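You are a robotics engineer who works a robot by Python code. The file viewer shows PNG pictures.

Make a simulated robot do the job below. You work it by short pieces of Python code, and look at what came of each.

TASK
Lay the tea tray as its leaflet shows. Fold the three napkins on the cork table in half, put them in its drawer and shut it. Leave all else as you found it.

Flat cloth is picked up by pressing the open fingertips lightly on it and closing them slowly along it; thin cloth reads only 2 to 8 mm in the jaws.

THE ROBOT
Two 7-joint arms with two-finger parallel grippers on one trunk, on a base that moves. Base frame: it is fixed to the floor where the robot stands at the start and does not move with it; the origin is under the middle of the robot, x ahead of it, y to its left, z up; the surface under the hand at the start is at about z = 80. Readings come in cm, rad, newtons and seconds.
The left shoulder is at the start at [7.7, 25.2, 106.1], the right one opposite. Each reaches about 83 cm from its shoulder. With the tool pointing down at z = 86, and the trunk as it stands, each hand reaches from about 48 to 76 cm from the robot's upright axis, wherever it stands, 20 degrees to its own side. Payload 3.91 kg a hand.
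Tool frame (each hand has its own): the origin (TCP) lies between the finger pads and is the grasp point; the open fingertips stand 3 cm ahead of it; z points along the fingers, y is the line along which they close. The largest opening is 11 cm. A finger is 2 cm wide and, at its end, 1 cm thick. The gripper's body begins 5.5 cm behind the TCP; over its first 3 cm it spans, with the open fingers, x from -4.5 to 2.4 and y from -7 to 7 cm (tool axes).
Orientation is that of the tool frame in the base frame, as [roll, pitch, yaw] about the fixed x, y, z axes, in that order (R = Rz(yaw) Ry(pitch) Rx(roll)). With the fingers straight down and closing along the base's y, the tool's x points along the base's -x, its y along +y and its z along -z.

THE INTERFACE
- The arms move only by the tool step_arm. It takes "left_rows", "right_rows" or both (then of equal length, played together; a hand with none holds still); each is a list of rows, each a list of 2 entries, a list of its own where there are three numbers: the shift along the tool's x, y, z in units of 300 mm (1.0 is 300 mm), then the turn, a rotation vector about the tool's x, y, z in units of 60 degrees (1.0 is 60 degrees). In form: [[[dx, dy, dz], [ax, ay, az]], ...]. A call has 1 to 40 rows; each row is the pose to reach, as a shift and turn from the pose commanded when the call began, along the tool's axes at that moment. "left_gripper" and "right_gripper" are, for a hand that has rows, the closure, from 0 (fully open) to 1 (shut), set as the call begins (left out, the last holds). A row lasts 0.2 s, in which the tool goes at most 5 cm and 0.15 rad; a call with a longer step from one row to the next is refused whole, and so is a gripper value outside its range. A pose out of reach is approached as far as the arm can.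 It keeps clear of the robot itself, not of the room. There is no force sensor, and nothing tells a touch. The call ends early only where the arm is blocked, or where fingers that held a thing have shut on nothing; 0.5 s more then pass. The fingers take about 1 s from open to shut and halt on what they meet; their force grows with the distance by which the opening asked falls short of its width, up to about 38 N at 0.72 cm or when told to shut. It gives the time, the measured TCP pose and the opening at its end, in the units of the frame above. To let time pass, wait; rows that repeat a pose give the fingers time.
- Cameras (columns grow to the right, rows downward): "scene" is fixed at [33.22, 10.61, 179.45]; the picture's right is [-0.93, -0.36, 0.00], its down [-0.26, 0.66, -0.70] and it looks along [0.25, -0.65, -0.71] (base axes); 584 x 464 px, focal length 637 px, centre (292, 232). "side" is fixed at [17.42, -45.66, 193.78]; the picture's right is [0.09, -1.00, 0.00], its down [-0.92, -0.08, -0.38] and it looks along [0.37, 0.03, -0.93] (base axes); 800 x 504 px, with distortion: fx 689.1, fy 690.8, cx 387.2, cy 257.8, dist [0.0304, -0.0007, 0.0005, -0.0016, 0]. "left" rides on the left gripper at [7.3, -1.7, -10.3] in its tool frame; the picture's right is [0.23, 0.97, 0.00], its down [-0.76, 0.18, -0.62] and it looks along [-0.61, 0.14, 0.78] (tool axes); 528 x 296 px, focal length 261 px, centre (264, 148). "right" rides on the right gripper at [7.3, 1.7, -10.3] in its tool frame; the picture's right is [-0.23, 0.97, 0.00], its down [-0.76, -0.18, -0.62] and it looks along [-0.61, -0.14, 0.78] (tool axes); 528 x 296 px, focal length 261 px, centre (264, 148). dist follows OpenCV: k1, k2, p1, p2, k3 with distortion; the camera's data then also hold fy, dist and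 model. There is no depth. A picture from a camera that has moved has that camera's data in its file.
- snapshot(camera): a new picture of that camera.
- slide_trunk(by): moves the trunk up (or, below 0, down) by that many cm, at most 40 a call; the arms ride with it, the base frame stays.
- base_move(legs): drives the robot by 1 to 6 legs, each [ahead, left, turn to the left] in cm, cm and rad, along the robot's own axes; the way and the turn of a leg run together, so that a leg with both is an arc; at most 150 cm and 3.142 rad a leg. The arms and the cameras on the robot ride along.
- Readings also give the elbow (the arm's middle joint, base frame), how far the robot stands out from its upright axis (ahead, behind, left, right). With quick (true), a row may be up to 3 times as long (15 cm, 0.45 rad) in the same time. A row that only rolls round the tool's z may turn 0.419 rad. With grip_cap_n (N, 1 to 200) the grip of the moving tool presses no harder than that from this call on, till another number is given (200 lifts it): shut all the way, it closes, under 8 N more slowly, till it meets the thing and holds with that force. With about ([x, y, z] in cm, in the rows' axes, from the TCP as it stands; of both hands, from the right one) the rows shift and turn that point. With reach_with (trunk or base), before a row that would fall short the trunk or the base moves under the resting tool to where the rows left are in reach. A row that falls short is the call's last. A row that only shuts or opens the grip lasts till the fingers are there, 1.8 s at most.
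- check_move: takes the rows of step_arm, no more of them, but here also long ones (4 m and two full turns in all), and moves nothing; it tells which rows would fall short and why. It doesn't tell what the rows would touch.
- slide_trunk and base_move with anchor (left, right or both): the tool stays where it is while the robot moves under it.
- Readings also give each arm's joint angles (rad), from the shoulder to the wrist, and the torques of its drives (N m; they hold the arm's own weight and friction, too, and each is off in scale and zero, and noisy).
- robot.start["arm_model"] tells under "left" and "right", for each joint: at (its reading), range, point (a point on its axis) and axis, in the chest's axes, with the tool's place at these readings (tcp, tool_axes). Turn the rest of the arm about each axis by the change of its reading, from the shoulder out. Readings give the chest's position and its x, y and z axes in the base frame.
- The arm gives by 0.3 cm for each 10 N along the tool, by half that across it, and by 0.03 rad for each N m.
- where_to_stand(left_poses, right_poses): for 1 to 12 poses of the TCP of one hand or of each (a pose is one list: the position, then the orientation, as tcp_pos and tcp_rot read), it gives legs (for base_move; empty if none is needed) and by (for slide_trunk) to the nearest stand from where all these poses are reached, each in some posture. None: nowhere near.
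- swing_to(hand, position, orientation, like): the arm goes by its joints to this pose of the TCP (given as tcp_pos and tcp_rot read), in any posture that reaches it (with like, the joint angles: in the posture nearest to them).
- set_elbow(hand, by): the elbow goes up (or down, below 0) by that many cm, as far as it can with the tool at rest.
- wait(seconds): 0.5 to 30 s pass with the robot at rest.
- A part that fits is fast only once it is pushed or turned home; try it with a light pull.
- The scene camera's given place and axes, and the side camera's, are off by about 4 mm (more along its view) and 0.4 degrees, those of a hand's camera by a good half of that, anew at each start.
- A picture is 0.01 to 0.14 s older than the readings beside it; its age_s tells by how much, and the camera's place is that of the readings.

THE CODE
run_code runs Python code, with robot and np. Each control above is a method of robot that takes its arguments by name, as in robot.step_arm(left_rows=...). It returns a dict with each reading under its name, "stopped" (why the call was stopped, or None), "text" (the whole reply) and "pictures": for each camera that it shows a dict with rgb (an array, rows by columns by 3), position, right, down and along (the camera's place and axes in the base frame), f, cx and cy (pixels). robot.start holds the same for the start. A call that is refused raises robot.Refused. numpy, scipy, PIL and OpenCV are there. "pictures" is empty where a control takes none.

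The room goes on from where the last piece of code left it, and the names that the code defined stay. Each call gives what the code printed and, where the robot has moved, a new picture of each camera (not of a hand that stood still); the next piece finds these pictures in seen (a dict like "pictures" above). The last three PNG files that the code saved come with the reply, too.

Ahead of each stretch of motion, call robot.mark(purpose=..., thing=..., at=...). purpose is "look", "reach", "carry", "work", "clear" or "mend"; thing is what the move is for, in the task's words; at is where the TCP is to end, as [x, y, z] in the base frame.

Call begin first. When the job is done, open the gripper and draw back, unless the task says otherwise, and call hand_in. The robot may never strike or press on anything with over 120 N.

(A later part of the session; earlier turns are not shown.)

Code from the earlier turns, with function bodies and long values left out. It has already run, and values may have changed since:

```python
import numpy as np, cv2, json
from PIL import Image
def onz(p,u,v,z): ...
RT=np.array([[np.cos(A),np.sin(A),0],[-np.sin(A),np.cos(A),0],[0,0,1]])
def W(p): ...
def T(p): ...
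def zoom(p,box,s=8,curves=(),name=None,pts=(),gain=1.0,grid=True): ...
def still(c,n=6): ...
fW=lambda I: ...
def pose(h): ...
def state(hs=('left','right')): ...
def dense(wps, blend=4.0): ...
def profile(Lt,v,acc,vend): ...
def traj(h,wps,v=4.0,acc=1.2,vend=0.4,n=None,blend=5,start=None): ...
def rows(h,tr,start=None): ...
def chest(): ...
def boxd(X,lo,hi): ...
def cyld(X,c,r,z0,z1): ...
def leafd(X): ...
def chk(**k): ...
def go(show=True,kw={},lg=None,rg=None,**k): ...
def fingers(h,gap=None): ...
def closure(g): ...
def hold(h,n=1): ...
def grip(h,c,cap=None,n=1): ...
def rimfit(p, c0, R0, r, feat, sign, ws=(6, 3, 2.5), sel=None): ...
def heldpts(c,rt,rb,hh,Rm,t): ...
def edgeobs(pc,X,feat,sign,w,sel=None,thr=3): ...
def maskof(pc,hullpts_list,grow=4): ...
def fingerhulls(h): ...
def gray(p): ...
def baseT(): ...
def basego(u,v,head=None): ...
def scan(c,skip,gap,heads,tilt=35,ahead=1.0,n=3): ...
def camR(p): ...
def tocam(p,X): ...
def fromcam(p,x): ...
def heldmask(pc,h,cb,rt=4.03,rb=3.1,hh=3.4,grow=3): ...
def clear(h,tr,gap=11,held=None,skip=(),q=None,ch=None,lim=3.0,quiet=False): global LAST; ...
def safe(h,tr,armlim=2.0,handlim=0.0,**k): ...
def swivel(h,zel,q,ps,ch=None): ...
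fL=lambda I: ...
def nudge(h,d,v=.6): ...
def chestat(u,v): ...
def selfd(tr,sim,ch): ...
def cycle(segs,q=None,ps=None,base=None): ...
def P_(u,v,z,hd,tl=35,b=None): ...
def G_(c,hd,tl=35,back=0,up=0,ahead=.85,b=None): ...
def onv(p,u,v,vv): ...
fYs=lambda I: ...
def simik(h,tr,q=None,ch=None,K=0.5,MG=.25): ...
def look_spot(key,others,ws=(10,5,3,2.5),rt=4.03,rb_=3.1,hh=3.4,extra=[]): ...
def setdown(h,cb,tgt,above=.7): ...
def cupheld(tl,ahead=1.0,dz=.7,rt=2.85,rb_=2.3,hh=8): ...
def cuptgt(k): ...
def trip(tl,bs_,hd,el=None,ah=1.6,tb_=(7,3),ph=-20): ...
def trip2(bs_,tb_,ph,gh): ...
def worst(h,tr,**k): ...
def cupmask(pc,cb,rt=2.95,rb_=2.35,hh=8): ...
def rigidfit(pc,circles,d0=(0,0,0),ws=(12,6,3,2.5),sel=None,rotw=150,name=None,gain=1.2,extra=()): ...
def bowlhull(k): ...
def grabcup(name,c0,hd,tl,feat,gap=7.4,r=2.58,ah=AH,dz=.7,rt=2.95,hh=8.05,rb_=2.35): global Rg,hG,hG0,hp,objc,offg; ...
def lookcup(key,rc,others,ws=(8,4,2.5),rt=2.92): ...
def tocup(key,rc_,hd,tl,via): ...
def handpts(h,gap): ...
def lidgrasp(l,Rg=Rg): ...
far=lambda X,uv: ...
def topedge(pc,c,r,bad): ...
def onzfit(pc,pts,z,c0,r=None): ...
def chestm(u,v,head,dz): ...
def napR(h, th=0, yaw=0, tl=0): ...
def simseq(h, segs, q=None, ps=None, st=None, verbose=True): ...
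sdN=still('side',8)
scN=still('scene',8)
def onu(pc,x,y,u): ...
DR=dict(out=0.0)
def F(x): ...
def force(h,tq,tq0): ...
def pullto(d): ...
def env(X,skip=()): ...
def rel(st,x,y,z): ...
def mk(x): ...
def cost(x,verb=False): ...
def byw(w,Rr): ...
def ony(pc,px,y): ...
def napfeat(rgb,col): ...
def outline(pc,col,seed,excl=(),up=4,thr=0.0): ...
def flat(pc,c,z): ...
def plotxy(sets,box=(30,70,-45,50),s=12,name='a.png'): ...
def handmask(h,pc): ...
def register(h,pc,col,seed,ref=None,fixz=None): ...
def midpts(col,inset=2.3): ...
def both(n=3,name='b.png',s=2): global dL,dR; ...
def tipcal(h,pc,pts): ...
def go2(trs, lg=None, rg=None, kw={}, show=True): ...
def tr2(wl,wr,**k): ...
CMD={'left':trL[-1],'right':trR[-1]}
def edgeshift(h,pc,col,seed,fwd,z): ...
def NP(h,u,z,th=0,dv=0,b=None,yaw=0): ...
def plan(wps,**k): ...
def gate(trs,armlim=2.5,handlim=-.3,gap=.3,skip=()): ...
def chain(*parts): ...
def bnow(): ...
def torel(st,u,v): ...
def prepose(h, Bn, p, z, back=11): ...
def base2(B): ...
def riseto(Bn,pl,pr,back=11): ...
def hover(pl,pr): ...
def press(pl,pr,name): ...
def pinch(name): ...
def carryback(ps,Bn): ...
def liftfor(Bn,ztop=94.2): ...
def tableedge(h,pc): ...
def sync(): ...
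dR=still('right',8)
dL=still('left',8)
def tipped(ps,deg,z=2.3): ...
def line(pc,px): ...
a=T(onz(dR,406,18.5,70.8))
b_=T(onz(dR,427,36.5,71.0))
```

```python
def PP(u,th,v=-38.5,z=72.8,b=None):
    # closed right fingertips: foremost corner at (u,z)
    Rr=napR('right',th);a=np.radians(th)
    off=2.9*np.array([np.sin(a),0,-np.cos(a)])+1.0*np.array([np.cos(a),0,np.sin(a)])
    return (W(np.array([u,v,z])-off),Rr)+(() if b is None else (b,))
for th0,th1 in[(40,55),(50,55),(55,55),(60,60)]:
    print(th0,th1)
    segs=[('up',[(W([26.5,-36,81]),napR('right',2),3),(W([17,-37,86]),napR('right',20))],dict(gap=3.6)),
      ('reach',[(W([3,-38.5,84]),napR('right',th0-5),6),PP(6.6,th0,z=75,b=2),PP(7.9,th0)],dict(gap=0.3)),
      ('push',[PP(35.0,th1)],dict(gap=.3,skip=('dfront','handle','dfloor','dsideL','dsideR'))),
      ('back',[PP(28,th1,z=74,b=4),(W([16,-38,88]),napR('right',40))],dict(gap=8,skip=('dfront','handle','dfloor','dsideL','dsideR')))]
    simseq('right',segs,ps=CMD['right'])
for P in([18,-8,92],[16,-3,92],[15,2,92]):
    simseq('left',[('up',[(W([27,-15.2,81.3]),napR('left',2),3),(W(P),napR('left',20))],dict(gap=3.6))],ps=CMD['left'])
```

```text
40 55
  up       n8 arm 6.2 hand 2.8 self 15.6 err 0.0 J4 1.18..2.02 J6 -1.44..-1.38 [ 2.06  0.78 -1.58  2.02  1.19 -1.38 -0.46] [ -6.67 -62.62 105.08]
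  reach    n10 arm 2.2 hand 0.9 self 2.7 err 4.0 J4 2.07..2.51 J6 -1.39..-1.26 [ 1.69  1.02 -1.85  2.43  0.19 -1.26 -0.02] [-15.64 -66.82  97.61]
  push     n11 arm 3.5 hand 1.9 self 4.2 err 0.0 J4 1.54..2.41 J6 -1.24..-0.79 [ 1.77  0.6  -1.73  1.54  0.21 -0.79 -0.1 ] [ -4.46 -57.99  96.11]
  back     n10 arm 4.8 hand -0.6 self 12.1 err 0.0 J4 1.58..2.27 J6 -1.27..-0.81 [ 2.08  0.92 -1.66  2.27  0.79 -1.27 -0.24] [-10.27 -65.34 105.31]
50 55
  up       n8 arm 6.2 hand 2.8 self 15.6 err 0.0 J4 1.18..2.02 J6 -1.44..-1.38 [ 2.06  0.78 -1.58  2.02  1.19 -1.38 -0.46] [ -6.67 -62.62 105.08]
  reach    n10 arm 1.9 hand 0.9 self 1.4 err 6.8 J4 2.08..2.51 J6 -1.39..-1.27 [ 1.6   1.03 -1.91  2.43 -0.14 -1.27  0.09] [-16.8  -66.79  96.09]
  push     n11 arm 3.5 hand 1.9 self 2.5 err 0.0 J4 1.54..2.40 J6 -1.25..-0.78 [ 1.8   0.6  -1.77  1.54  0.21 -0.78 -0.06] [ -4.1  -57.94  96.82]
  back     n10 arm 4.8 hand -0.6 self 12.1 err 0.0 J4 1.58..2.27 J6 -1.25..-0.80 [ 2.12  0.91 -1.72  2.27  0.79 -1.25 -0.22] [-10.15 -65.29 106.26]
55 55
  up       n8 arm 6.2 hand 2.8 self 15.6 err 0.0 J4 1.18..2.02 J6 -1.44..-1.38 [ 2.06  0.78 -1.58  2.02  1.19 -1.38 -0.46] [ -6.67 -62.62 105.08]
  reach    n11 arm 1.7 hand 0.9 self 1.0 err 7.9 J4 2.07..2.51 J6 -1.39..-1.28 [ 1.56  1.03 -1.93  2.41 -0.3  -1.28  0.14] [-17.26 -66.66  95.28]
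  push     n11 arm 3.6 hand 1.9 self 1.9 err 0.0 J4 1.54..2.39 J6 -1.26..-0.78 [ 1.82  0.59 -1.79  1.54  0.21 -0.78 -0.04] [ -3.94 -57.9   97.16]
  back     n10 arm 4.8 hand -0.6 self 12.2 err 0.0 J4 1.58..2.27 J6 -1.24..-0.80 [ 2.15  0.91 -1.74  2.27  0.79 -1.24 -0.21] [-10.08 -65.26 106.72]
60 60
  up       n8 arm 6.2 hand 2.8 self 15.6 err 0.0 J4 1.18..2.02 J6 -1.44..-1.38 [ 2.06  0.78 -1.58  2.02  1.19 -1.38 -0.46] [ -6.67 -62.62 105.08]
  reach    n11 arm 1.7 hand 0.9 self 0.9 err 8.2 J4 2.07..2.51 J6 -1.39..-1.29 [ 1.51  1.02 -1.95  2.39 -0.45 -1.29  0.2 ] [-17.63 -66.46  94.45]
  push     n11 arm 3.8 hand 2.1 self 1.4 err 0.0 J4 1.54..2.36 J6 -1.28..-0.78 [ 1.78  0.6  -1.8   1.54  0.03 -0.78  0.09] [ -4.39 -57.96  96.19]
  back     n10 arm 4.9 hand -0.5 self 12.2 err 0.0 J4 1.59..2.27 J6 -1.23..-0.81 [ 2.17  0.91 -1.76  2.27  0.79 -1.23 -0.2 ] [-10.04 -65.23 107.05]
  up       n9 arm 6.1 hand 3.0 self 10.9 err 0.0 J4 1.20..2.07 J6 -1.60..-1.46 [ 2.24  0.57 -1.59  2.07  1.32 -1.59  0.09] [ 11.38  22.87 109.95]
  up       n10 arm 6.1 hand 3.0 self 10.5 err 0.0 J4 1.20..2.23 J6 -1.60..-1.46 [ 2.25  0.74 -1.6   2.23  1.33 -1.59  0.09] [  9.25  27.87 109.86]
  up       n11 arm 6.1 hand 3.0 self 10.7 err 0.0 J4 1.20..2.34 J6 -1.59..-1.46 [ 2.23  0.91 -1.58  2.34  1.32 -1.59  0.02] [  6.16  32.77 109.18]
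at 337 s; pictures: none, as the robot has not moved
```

```python
hpL=handpts('left',0.0)
def PL(u,th,yaw=0,v=-13.5,z=72.8,b=None,h='left'):
    Rr=napR(h,th,yaw);X=(hpL[:-95,:3]@Rr.T)@RT;j=np.argmax(X[:,0]-1e-3*np.abs(X[:,1]))
    tip=2.9*(RT.T@Rr[:,2])
    return (W(np.array([u-X[j,0],v-tip[1],z-X[j,2]])),Rr)+(() if b is None else (b,))
SK=('dfront','handle','dfloor','dsideL','dsideR')
for th0,th1,y0,y1 in[(35,55,0,0),(45,55,-20,-10),(50,55,-30,-20),(50,55,-20,-20),(40,50,-20,-20)]:
    print(th0,th1,y0,y1)
    segs=[('up',[(W([27,-15.2,81.3]),napR('left',2),3),(W([17,-13,86]),napR('left',18,y0*.4))],dict(gap=3.6)),
      ('reach',[(W([4,-12,84]),napR('left',th0-8,y0),6),PL(7.0,th0,y0,z=75.5,b=2),PL(8.3,th0,y0)],dict(gap=0.3)),
      ('push',[PL(35.6,th1,y1)],dict(gap=.3,skip=SK)),
      ('back',[PL(27,th1,y1,z=73.5,b=4),(W([14,-6,88]),napR('left',40,y1))],dict(gap=5,skip=SK))]
    simseq('left',segs,ps=CMD['left'])
for P,th in(([22,-42,90],10),([20,-42,90],20),([24,-44,92],15)):
    simseq('right',[('up',[(W([26.5,-36,81]),napR('right',2),3),(W(P),napR('right',th))],dict(gap=3.6))],ps=CMD['right'])
```

```text
35 55 0 0
  up       n8 arm 6.1 hand 2.9 self 12.7 err 0.0 J4 1.20..1.97 J6 -1.58..-1.46 [ 2.09  0.42 -1.61  1.97  1.21 -1.58  0.16] [ 12.77  17.79 105.49]
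  reach    n9 arm 6.9 hand 0.5 self -1.1 err 0.0 J4 2.01..2.35 J6 -1.66..-1.58 [ 2.12  0.08 -2.17  2.21  0.78 -1.58  0.91] [ 12.75   6.92 104.92]
  push     n11 arm 6.1 hand 1.6 self 0.6 err 0.0 J4 1.52..2.19 J6 -1.58..-1.22 [ 2.02  0.23 -2.12  1.52  0.41 -1.22  0.47] [ 12.83  11.91 101.54]
  back     n11 arm 7.0 hand -0.2 self 5.4 err 0.0 J4 1.56..2.40 J6 -1.59..-1.25 [ 2.36  0.52 -1.96  2.4   0.89 -1.58  0.54] [ 11.41  21.53 112.66]
45 55 -20 -10
  up       n8 arm 6.1 hand 2.9 self 12.6 err 0.0 J4 1.20..1.99 J6 -1.55..-1.46 [ 2.07  0.44 -1.59  1.99  1.19 -1.55  0.01] [ 12.59  18.65 104.86]
  reach    n10 arm 7.4 hand 0.5 self -4.2 err 0.0 J4 2.04..2.48 J6 -1.71..-1.56 [ 1.96  0.23 -2.21  2.33  0.29 -1.65  0.6 ] [12.45 12.32 99.55]
  push     n11 arm 6.1 hand 1.5 self -2.3 err 0.0 J4 1.59..2.31 J6 -1.64..-1.09 [ 1.99  0.33 -2.08  1.59  0.29 -1.09  0.36] [ 12.6   15.33 100.99]
  back     n11 arm 7.0 hand -0.2 self 5.2 err 0.0 J4 1.63..2.44 J6 -1.51..-1.12 [ 2.3   0.63 -1.91  2.44  0.8  -1.51  0.33] [ 10.66  24.61 110.65]
50 55 -30 -20
  up       n8 arm 6.1 hand 2.9 self 12.6 err 0.0 J4 1.20..2.00 J6 -1.53..-1.46 [ 2.07  0.46 -1.59  2.    1.19 -1.53 -0.06] [ 12.5   19.06 104.82]
  reach    n11 arm 7.1 hand 0.5 self -4.8 err 1.4 J4 2.04..2.51 J6 -1.66..-1.52 [ 1.8   0.41 -2.15  2.36 -0.01 -1.57  0.31] [10.58 18.38 95.17]
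  push     n11 arm 5.7 hand 1.5 self -2.8 err 0.0 J4 1.63..2.34 J6 -1.54..-0.93 [ 1.94  0.44 -2.01  1.63  0.2  -0.93  0.21] [11.87 18.79 99.81]
  back     n11 arm 6.6 hand -0.2 self 5.4 err 0.0 J4 1.67..2.46 J6 -1.39..-0.96 [ 2.27  0.72 -1.88  2.46  0.75 -1.39  0.13] [  9.52  27.42 109.55]
50 55 -20 -20
  up       n8 arm 6.1 hand 2.9 self 12.6 err 0.0 J4 1.20..1.99 J6 -1.55..-1.46 [ 2.07  0.44 -1.59  1.99  1.19 -1.55  0.01] [ 12.59  18.65 104.86]
  reach    n10 arm 7.7 hand 0.5 self -5.4 err 0.0 J4 2.04..2.50 J6 -1.77..-1.55 [ 1.92  0.22 -2.25  2.32  0.17 -1.73  0.62] [12.13 11.84 98.23]
  push     n11 arm 5.7 hand 1.5 self -3.4 err 0.0 J4 1.63..2.31 J6 -1.70..-0.92 [ 2.01  0.41 -2.1   1.63  0.21 -0.92  0.29] [ 12.35  17.86 101.46]
  back     n11 arm 6.6 hand -0.2 self 5.4 err 0.0 J4 1.67..2.46 J6 -1.33..-0.95 [ 2.37  0.69 -1.99  2.46  0.76 -1.33  0.2 ] [  9.53  26.67 112.15]
40 50 -20 -20
  up       n8 arm 6.1 hand 2.9 self 12.6 err 0.0 J4 1.20..1.99 J6 -1.55..-1.46 [ 2.07  0.44 -1.59  1.99  1.19 -1.55  0.01] [ 12.59  18.65 104.86]
  reach    n10 arm 7.1 hand 0.5 self -2.9 err 0.0 J4 2.03..2.46 J6 -1.66..-1.56 [ 1.98  0.26 -2.15  2.32  0.4  -1.58  0.55] [ 12.62  13.11 100.4 ]
  push     n11 arm 5.1 hand 1.2 self -1.0 err 0.0 J4 1.62..2.31 J6 -1.56..-0.87 [ 2.05  0.39 -2.11  1.62  0.37 -0.87  0.21] [ 12.61  17.44 102.79]
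  back     n11 arm 6.1 hand -0.2 self 5.4 err 0.0 J4 1.66..2.46 J6 -1.32..-0.90 [ 2.39  0.68 -2.01  2.46  0.76 -1.32  0.21] [  9.51  26.47 112.73]
  up       n8 arm 6.2 hand 2.9 self 20.5 err 0.0 J4 1.18..1.67 J6 -1.50..-1.41 [ 2.13  0.73 -1.52  1.67  1.46 -1.5  -0.79] [ -5.26 -61.39 107.06]
  up       n8 arm 6.2 hand 2.9 self 19.1 err 0.0 J4 1.18..1.90 J6 -1.44..-1.39 [ 2.12  0.84 -1.53  1.9   1.31 -1.39 -0.66] [ -8.2  -63.92 106.75]
  up       n9 arm 6.2 hand 2.8 self 20.8 err 0.0 J4 1.17..1.64 J6 -1.46..-1.41 [ 2.16  0.75 -1.51  1.64  1.42 -1.46 -0.85] [ -5.88 -61.96 107.72]
at 337 s; pictures: none, as the robot has not moved
```

```python
def PR(u,th,yaw=0,v=-38.0,z=72.8,b=None): return PL(u,th,yaw,v,z,b,'right')
hpL=handpts('right',0.0)
for th0,th1,y0,y1 in[(22,55,0,0),(28,55,0,0),(28,55,-15,0)]:
    print(th0,th1,y0,y1)
    segs=[('up',[(W([26.5,-36,81]),napR('right',2),3),(W([19,-37,84]),napR('right',10))],dict(gap=3.6)),
      ('reach',[(W([4.5,-38,83]),napR('right',th0-7,y0),5),PR(7.0,th0,y0,z=75,b=2),PR(7.9,th0,y0)],dict(gap=0.3)),
      ('push',[PR(30,th1,y1,b=3),PR(35.0,th1,y1)],dict(gap=.3,skip=SK))]
    simseq('right',segs,ps=CMD['right'])
print('trunk +10')
st=(-31.82,-11.27,-9.7,10.3)
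p0=(CMD['right'][0]+[0,0,10],CMD['right'][1]);q0=simik('right',[p0]*8,None,chestm(*st))[-1][0];print(q0)
for th0,th1,y0,y1 in[(30,55,0,0),(40,55,0,0),(50,55,0,0)]:
    print(th0,th1,y0,y1)
    segs=[('reach',[(W([3,-38,83]),napR('right',th0-10,y0),6),PR(6.6,th0,y0,z=75,b=2),PR(7.9,th0,y0)],dict(gap=0.3)),
      ('push',[PR(30,th1,y1,b=3),PR(35.0,th1,y1)],dict(gap=.3,skip=SK))]
    simseq('right',segs,q=q0,ps=p0,st=st)
```

```text
22 55 0 0
  up       n7 arm 6.2 hand 2.9 self 18.3 err 0.0 J4 1.18..1.81 J6 -1.44..-1.41 [ 2.04  0.68 -1.58  1.81  1.35 -1.42 -0.6 ] [ -4.38 -60.38 104.41]
  reach    n9 arm 3.7 hand 0.9 self 7.5 err 0.0 J4 1.86..2.41 J6 -1.43..-1.29 [ 1.82  0.96 -1.76  2.34  0.75 -1.29 -0.21] [-12.59 -65.87  99.6 ]
  push     n11 arm 4.4 hand 1.9 self 8.6 err 0.0 J4 1.54..2.32 J6 -1.28..-0.80 [ 1.73  0.6  -1.67  1.54  0.21 -0.8  -0.14] [ -4.66 -57.77  95.26]
28 55 0 0
  up       n7 arm 6.2 hand 2.9 self 18.3 err 0.0 J4 1.18..1.81 J6 -1.44..-1.41 [ 2.04  0.68 -1.58  1.81  1.35 -1.42 -0.6 ] [ -4.38 -60.38 104.41]
  reach    n9 arm 3.3 hand 0.9 self 5.7 err 0.0 J4 1.86..2.46 J6 -1.42..-1.28 [ 1.78  0.98 -1.79  2.38  0.57 -1.28 -0.14] [-13.5  -66.19  98.95]
  push     n11 arm 4.1 hand 1.9 self 6.8 err 0.0 J4 1.54..2.36 J6 -1.27..-0.80 [ 1.74  0.59 -1.69  1.54  0.21 -0.8  -0.12] [ -4.53 -57.76  95.52]
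28 55 -15 0
  up       n7 arm 6.2 hand 2.9 self 18.3 err 0.0 J4 1.18..1.81 J6 -1.44..-1.41 [ 2.04  0.68 -1.58  1.81  1.35 -1.42 -0.6 ] [ -4.38 -60.38 104.41]
  reach    n9 arm 4.6 hand 0.9 self 4.8 err 0.0 J4 1.86..2.46 J6 -1.52..-1.42 [ 1.8   0.88 -1.81  2.38  0.57 -1.46  0.17] [-10.73 -64.45  98.55]
  push     n11 arm 5.8 hand 1.9 self 6.0 err 0.0 J4 1.54..2.35 J6 -1.44..-0.79 [ 1.81  0.58 -1.79  1.54  0.21 -0.79 -0.04] [ -3.77 -57.64  97.05]
trunk +10
[ 1.81  0.3  -1.63  1.01  1.49 -1.38 -1.02]
30 55 0 0
  reach    n12 arm 4.8 hand 0.9 self 6.8 err 0.0 J4 1.10..2.29 J6 -1.37..-1.09 [ 1.48  0.87 -1.89  2.11  0.32 -1.09 -0.06] [-14.45 -63.79 104.55]
  push     n11 arm 6.5 hand 1.9 self 8.2 err 0.0 J4 1.16..2.09 J6 -1.08..-0.59 [ 1.47  0.42 -1.74  1.16  0.02 -0.59  0.04] [ -5.5  -52.5  100.64]
40 55 0 0
  reach    n12 arm 4.4 hand 0.9 self 4.2 err 0.0 J4 1.11..2.33 J6 -1.36..-1.10 [ 1.4   0.89 -1.91  2.13  0.   -1.1   0.08] [-15.94 -63.93 103.07]
  push     n11 arm 6.4 hand 1.9 self 5.7 err 0.0 J4 1.16..2.10 J6 -1.09..-0.59 [ 1.49  0.42 -1.79  1.16  0.01 -0.59  0.09] [ -5.12 -52.44 101.19]
50 55 0 0
  reach    n12 arm 4.3 hand 0.9 self 2.3 err 0.0 J4 1.13..2.35 J6 -1.35..-1.13 [ 1.31  0.89 -1.93  2.1  -0.3  -1.13  0.22] [-17.26 -63.69 101.37]
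  push     n11 arm 6.6 hand 1.9 self 3.8 err 0.0 J4 1.16..2.08 J6 -1.11..-0.59 [ 1.51  0.41 -1.83  1.16  0.01 -0.59  0.13] [ -4.8  -52.37 101.66]
at 337 s; pictures: none, as the robot has not moved
```

```python
robot.mark(purpose='clear',thing='napkins in the drawer',at=[float(x) for x in W([19,-36.5,85])])
trs=tr2([(W([27.0,-15.2,81.3]),napR('left',2),3),(W([19,-6,91]),napR('left',14))],[(W([26.5,-36,81]),napR('right',2),3),(W([19,-36.5,85]),napR('right',10,-4))],v=3.5)
gate(trs,gap=3.6)
go2(trs);state();both()
Image.fromarray(cv2.resize(still('side',2)['rgb'][330:,100:550],None,fx=3,fy=3,interpolation=cv2.INTER_CUBIC)).save('a.png')
```

```text
left 9 rows; arm 6.2 hand 3.0; {} q_end [ 2.19  0.63 -1.56  2.02  1.39 -1.58 -0.02] elbT [ 10.83  24.65 108.65] err 0.0
right 9 rows; arm 6.0 hand 2.6; {} q_end [ 2.06  0.67 -1.57  1.81  1.36 -1.45 -0.51] elbT [ -3.98 -60.01 104.86] err 0.0
left at [19.   -5.91 91.07] lag [-0.    0.09  0.07] 0.004 rad gap 3.6 tq [12.2 -0.7  7.4 -3.4 -0.2 -0.1  0.2]
right at [ 19.01 -36.41  85.08] lag [0.01 0.09 0.08] 0.003 rad gap 3.6 tq [17.1  0.3  8.9  0.1 -0.2 -0.1 -0. ]
left T [19.   -5.91 91.07] tilt 14.1 yaw(y-axis) -90.2 gap 3.6 q [ 2.15  0.63 -1.51  2.02  1.37 -1.62 -0.03] elbowT [ 10.82  24.71 107.69]
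right T [ 19.01 -36.41  85.08] tilt 9.9 yaw(y-axis) 86.1 gap 3.6 q [ 2.06  0.67 -1.57  1.81  1.36 -1.45 -0.52] elbowT [ -3.96 -59.96 104.9 ]
baseT [-31.82 -11.27] headT -9.7 chestT [-26.01 -12.22 107.88] bow 31.9 [-33.1, 18.3] [59.0, 31.0, 49.0, 50.0] t 339.0
at 339 s; pictures: scene, right, left, side, b.png, a.png
```

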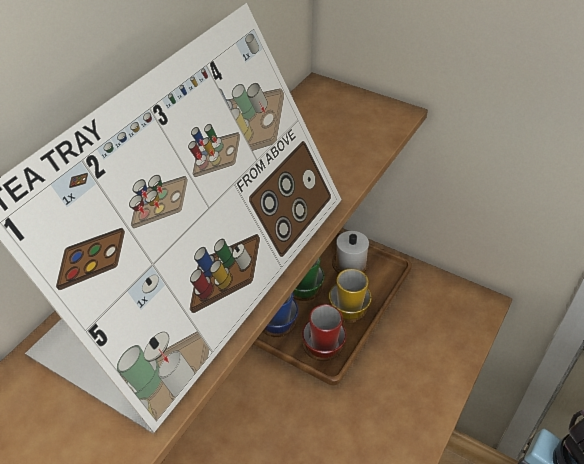

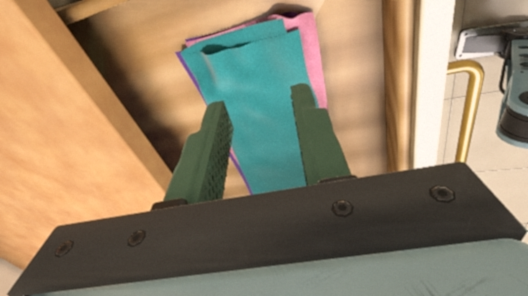

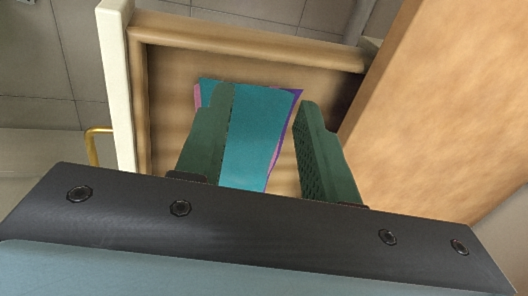

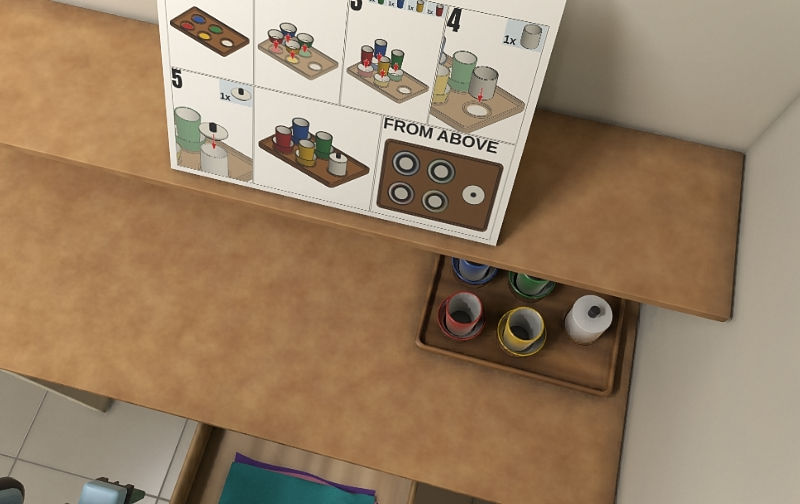

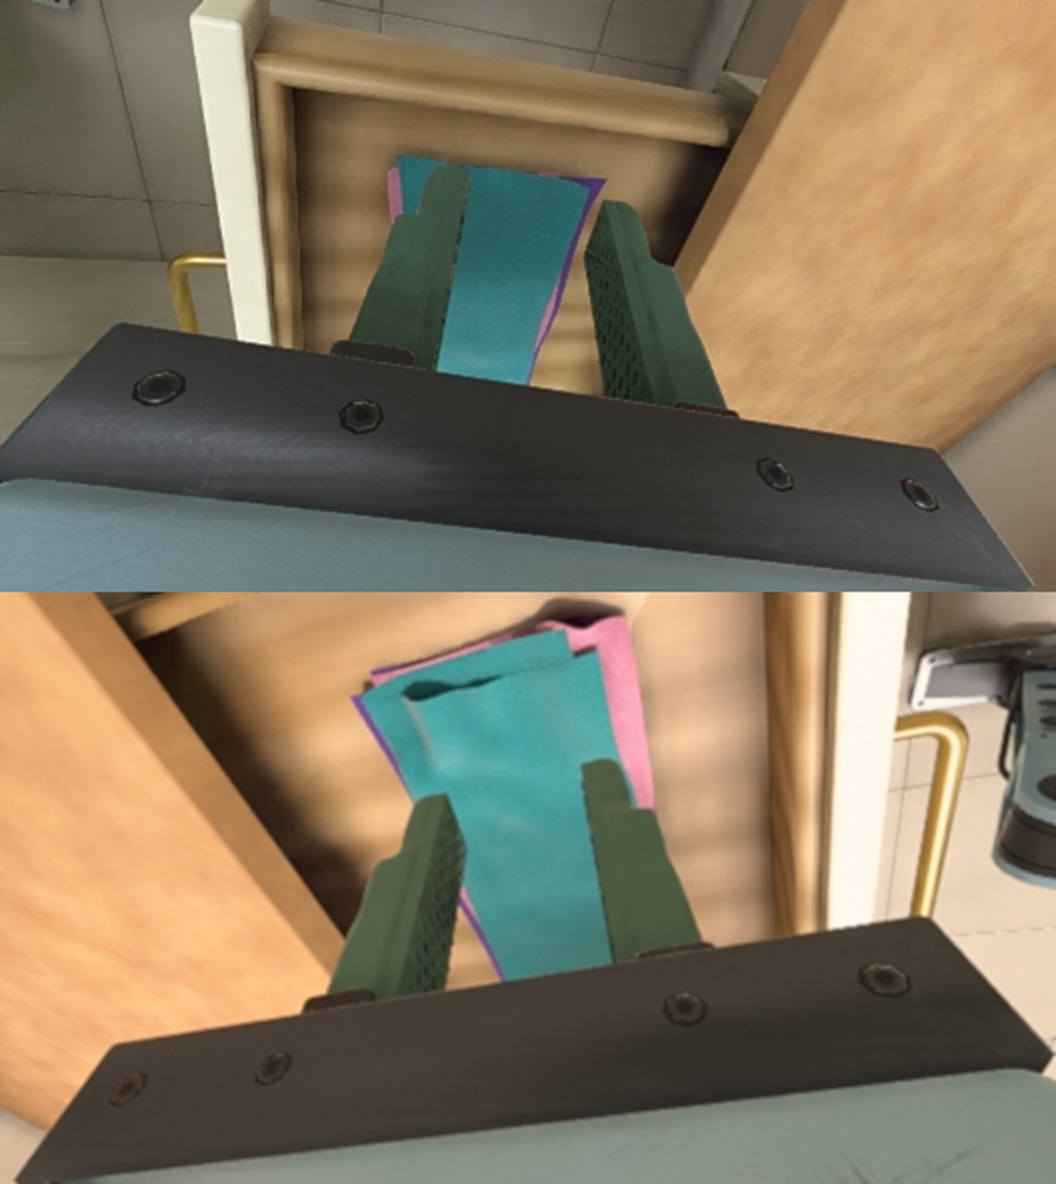

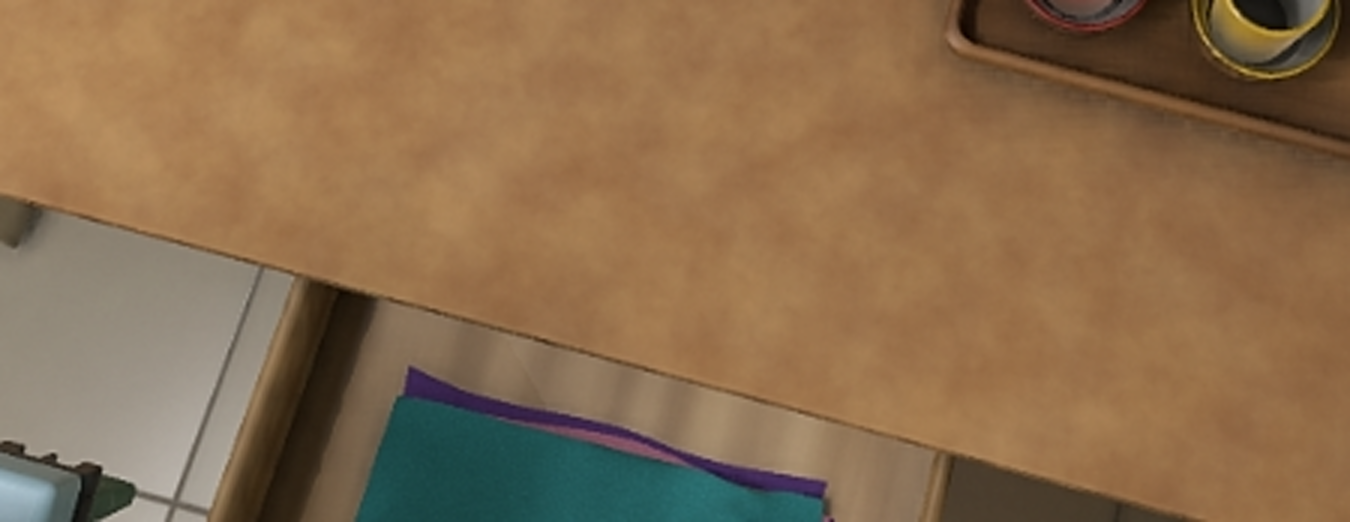

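```python
Y0=-12
tr=traj('right',[(W([4.0,-37.5,83.5]),napR('right',15,Y0),5),PR(6.8,22,Y0,v=-37.8,z=75.5,b=2),PR(7.9,22,Y0,v=-37.8)],start=CMD['right'],v=3.5,vend=.8)
print(worst('right',tr,gap=0.3))
gate({'right':tr},gap=.3)
robot.mark(purpose='reach',thing='drawer',at=[float(x) for x in tr[-1][0]])
go2({'right':tr},rg=1.0);state(('right',))
dR=still('right',3);Image.fromarray(cv2.resize(dR['rgb'],None,fx=2,fy=2,interpolation=cv2.INTER_CUBIC)).save('b.png')
```

```text
0.7 0.215 arm 4.7 [ 1.83  0.89 -1.78  2.34  0.73 -1.4   0.05] [-10.76 -64.68  99.41]
    0.3 0.5 arm 4.7 [ 1.83  0.89 -1.78  2.34  0.73 -1.4   0.05] [-10.76 -64.68  99.41]
    0.15 0.8 arm 4.9 [ 1.93  0.87 -1.89  2.34  0.75 -1.35  0.1 ] [ -9.77 -64.48 101.33]
4.653481092785157
right 9 rows; arm 4.7 hand 0.9; {'dfront': (0.9, 8, 'finger')} q_end [ 1.83  0.89 -1.78  2.34  0.73 -1.4   0.05] elbT [-10.76 -64.68  99.41] err 0.0
right at [  5.75 -37.6   75.13] lag [ 0.03 -0.02  0.02] 0.005 rad gap 0.0 tq [11.9  1.3  7.   2.7 -0.3 -0.1 -0. ]
right T [  5.75 -37.6   75.13] tilt 21.9 yaw(y-axis) 78.2 gap 0.0 q [ 1.83  0.89 -1.78  2.33  0.74 -1.41  0.04] elbowT [-10.69 -64.6   99.28]
baseT [-31.82 -11.27] headT -9.7 chestT [-26.   -12.24 107.79] bow 31.9 [-33.1, 18.3] [53.0, 31.0, 49.0, 56.0] t 341.2
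at 341 s; pictures: scene, right, side, b.png
```

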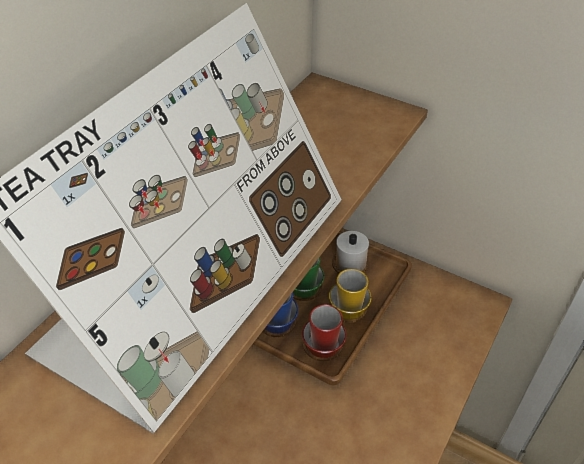

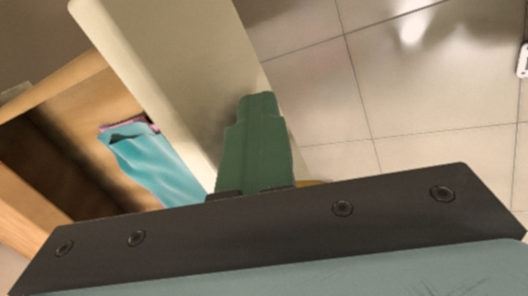

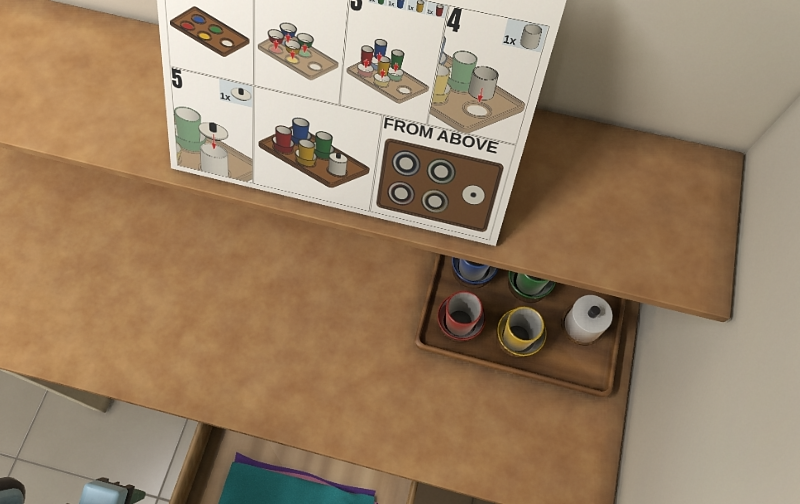

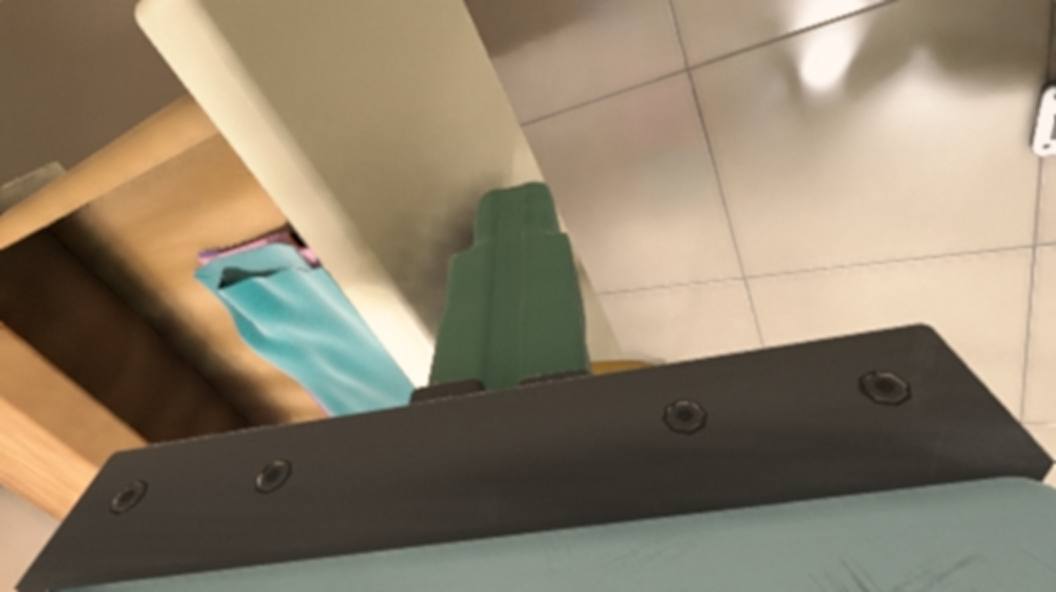

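```python
V=-37.8
wps=[PR(11,23,Y0,v=V,b=2),PR(17,34,-9,v=V,b=2),PR(23,46,-5,v=V,b=2),PR(29,56,0,v=V,b=2),PR(35.0,58,0,v=V)]
tr=traj('right',wps,start=CMD['right'],v=2.6,acc=.5,vend=.3)
print(len(tr),[round(float(np.max(((p+hpL[:-95,:3]@Rm.T)@RT)[:,0])),1) for p,Rm in tr])
gate({'right':tr},gap=.3,skip=SK)
robot.mark(purpose='work',thing='drawer',at=[float(x) for x in tr[-1][0]])
go2({'right':tr});state(('right',))
both()
sd=still('side',3)
a=np.vstack([sdN['rgb'][380:,150:480],sd['rgb'][380:,150:480]])
Image.fromarray(cv2.resize(a,None,fx=4,fy=4,interpolation=cv2.INTER_CUBIC)).save('a.png')
```

```text
17 [8.6, 9.8, 11.5, 13.5, 15.7, 17.9, 19.9, 22.0, 24.2, 26.3, 28.3, 30.1, 31.7, 32.9, 33.9, 34.6, 35.0]
right 17 rows; arm 5.6 hand 2.1; {'table': (2.1, 16, 'finger')} q_end [ 1.77  0.59 -1.75  1.54  0.11 -0.8   0.  ] elbT [ -4.29 -57.67  95.82] err 0.0
right at [ 31.5  -37.88  73.3 ] lag [-0.51 -0.08 -0.19] 0.007 rad gap 0.0 tq [21.9 -1.2 11.6 -0.4 -1.7  0.4 -0. ]
right T [ 31.5  -37.88  73.3 ] tilt 57.6 yaw(y-axis) 90.1 gap 0.0 q [ 1.76  0.6  -1.75  1.55  0.11 -0.8  -0.  ] elbowT [ -4.5  -57.82  95.79]
baseT [-31.83 -11.27] headT -9.7 chestT [-26.1  -12.24 107.85] bow 31.9 [-33.1, 18.3] [71.0, 31.0, 49.0, 49.0] t 345.0
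at 345 s; pictures: scene, right, side, b.png, a.png
```

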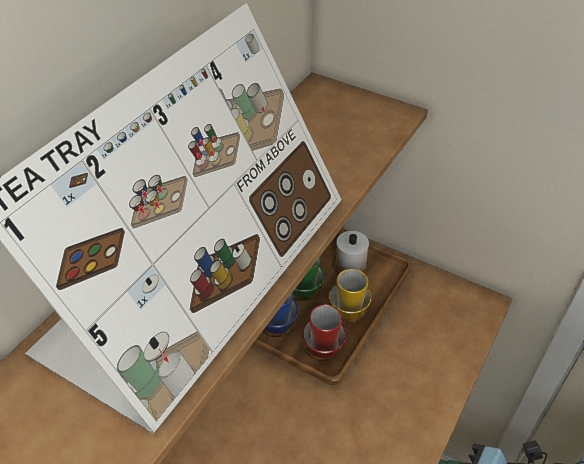

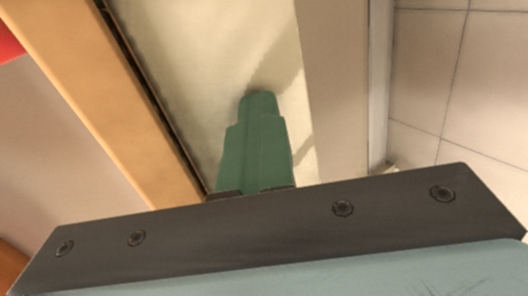

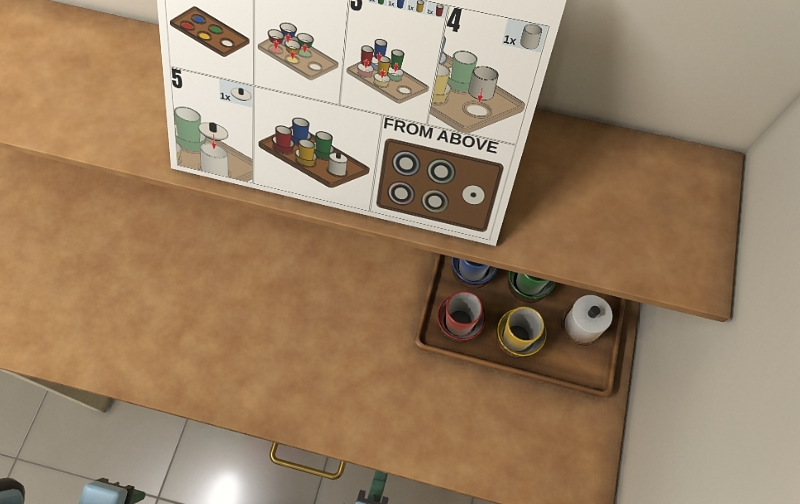

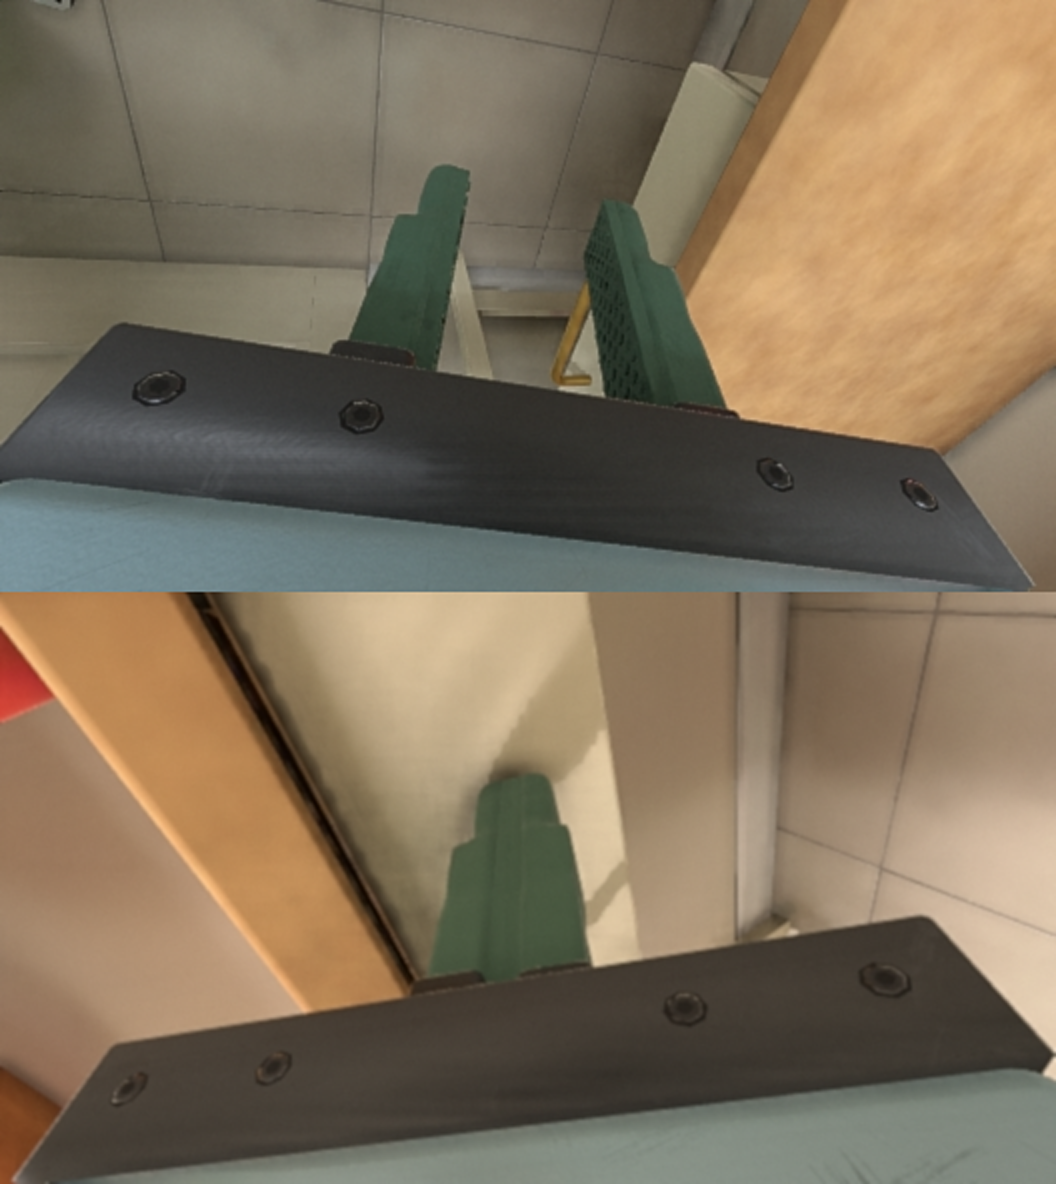

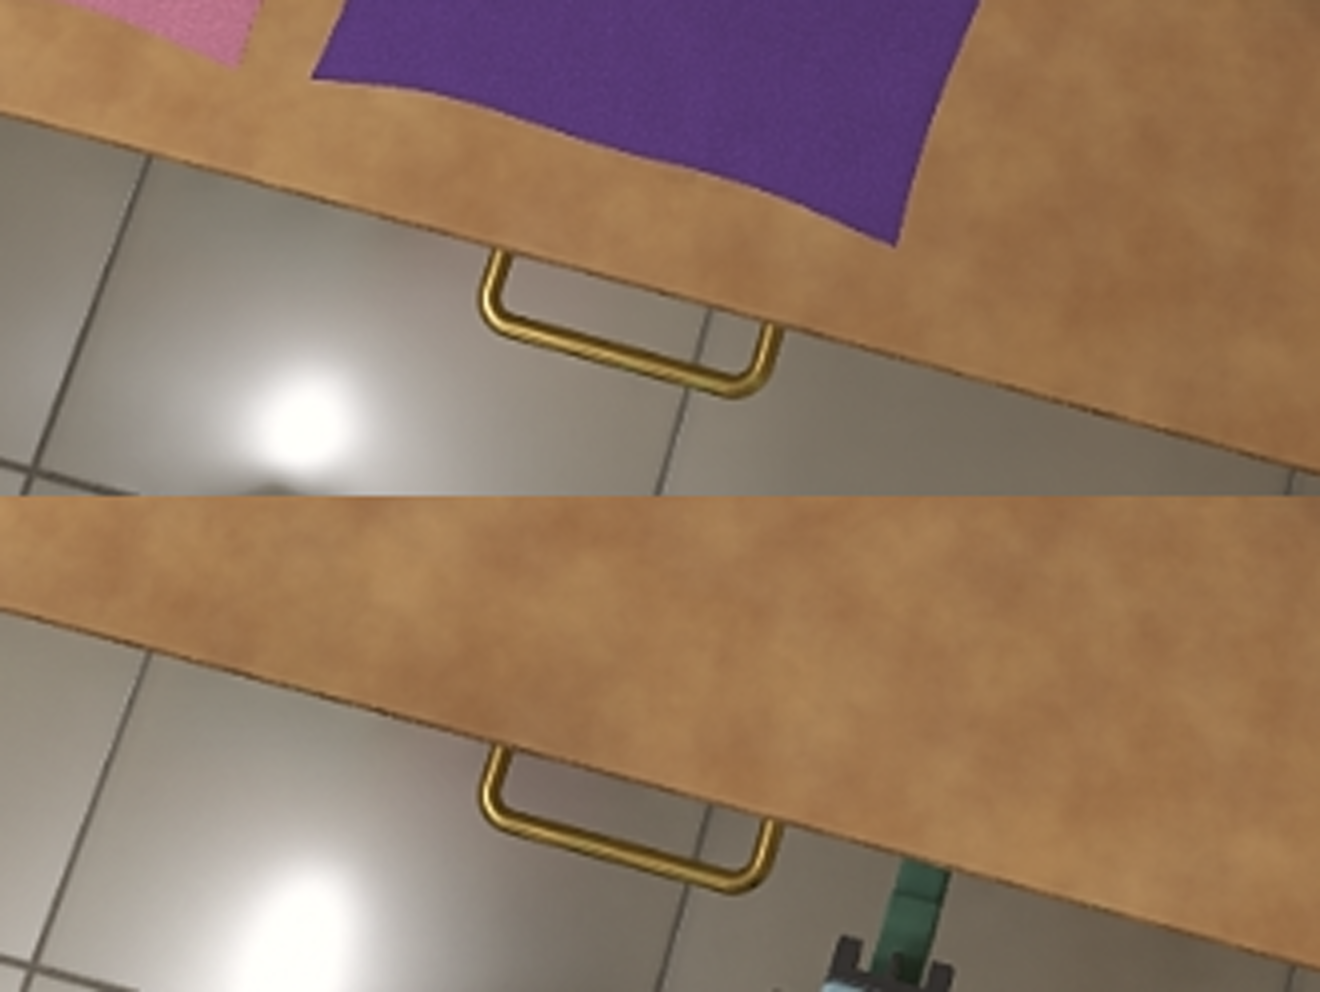

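```python
def hmask(p):
    im=p['rgb'].astype(float);return np.clip(im[...,0]-im[...,2]-25,0,None)
def barpos(p):
    m=hmask(p);out=[]
    for x in range(285,330,5):
        y0=int(463+(x-280)*0.26);ys=np.arange(y0-6,y0+7);w=m[ys,x-1:x+2].mean(1);out.append((w*ys).sum()/w.sum())
    return np.array(out)
sd=still('side',4)
print(barpos(sdN),barpos(sd),(barpos(sd)-barpos(sdN)).mean(),'px; ~0.18 cm a px')
```

```text
[463.31 464.62 465.96 467.42 468.6  470.04 471.48 472.85 474.2 ] [463.36 464.61 465.91 467.36 468.65 470.1  471.47 472.85 474.34] 0.018893262932755936 px; ~0.18 cm a px
at 345 s; pictures: none, as the robot has not moved
```

```python
DR['out']=0.0
end=(W([18,-38,88]),napR('right',25))
robot.mark(purpose='clear',thing='drawer',at=[float(x) for x in end[0]])
t1=traj('right',[PR(28.5,54,0,v=V,z=74.5)],start=CMD['right'],v=3.5,vend=1.5)
gate({'right':t1},gap=.3,skip=('dfront',))
t2=traj('right',[(W([20.5,-38,81]),napR('right',42),4),end],start=t1[-1],v=4,vend=1.0)
q=simik('right',t1)[-1][0];clear('right',t2,gap=11,q=q);print(LAST)
assert LAST['arm']>2.5 and LAST['hand']>0.3
go2({'right':t1})
go2({'left':[CMD['left']]*len(t2),'right':t2},lg=0.0,rg=0.0);state()
sd=still('side',4);sc=still('scene',4)
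print('handle shift px',(barpos(sd)-barpos(sdN)).mean())
a=np.hstack([sdN['rgb'][230:410,400:660],sd['rgb'][230:410,400:660]]);b=np.hstack([scN['rgb'][215:395,200:460],sc['rgb'][215:395,200:460]])
Image.fromarray(cv2.resize(np.vstack([a,b]),None,fx=3,fy=3,interpolation=cv2.INTER_CUBIC)).save('a.png')
```

```text
right 4 rows; arm 7.9 hand 2.4; {'table': (2.4, 0, 'finger')} q_end [ 1.8   0.72 -1.77  1.83  0.18 -0.95 -0.03] elbT [ -6.92 -61.05  97.49] err 0.0
right 8 rows; arm 6.6 hand 3.0; {} q_end [ 2.2   0.81 -1.71  2.04  1.18 -1.27 -0.43] elbT [ -7.52 -63.26 108.24] err 0.0
{'arm': np.float64(6.59705268631874), 'hand': np.float64(2.994746301976111), 'err': np.float64(2.7657003310411656e-08)}
right at [ 25.57 -37.82  75.41] lag [ 0.   -0.02  0.01] 0.003 rad gap 0.0 tq [15.7  0.8  8.5  1.5 -0.6 -0.  -0.1]
left at [18.99 -5.98 91.02] lag [-0.01  0.02  0.02] 0.004 rad gap 10.97 tq [12.5  0.2  7.1 -2.9 -0.2 -0.2  0.2]
right at [ 17.98 -37.96  88.11] lag [-0.02  0.04  0.11] 0.005 rad gap 10.97 tq [14.6 -1.   8.5 -0.4 -0.5  0.2  0. ]
left T [18.99 -5.98 91.02] tilt 14.0 yaw(y-axis) -90.2 gap 10.97 q [ 2.15  0.63 -1.51  2.02  1.37 -1.62 -0.03] elbowT [ 10.92  24.61 107.69]
right T [ 17.98 -37.96  88.11] tilt 24.8 yaw(y-axis) 90.1 gap 10.97 q [ 2.2   0.81 -1.7   2.05  1.19 -1.28 -0.43] elbowT [ -7.48 -63.26 108.2 ]
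baseT [-31.82 -11.27] headT -9.7 chestT [-26.02 -12.22 107.86] bow 31.9 [-33.1, 18.3] [61.0, 31.0, 49.0, 54.0] t 348.6
handle shift px 0.016985099510419686
at 349 s; pictures: scene, right, left, side, a.png
```

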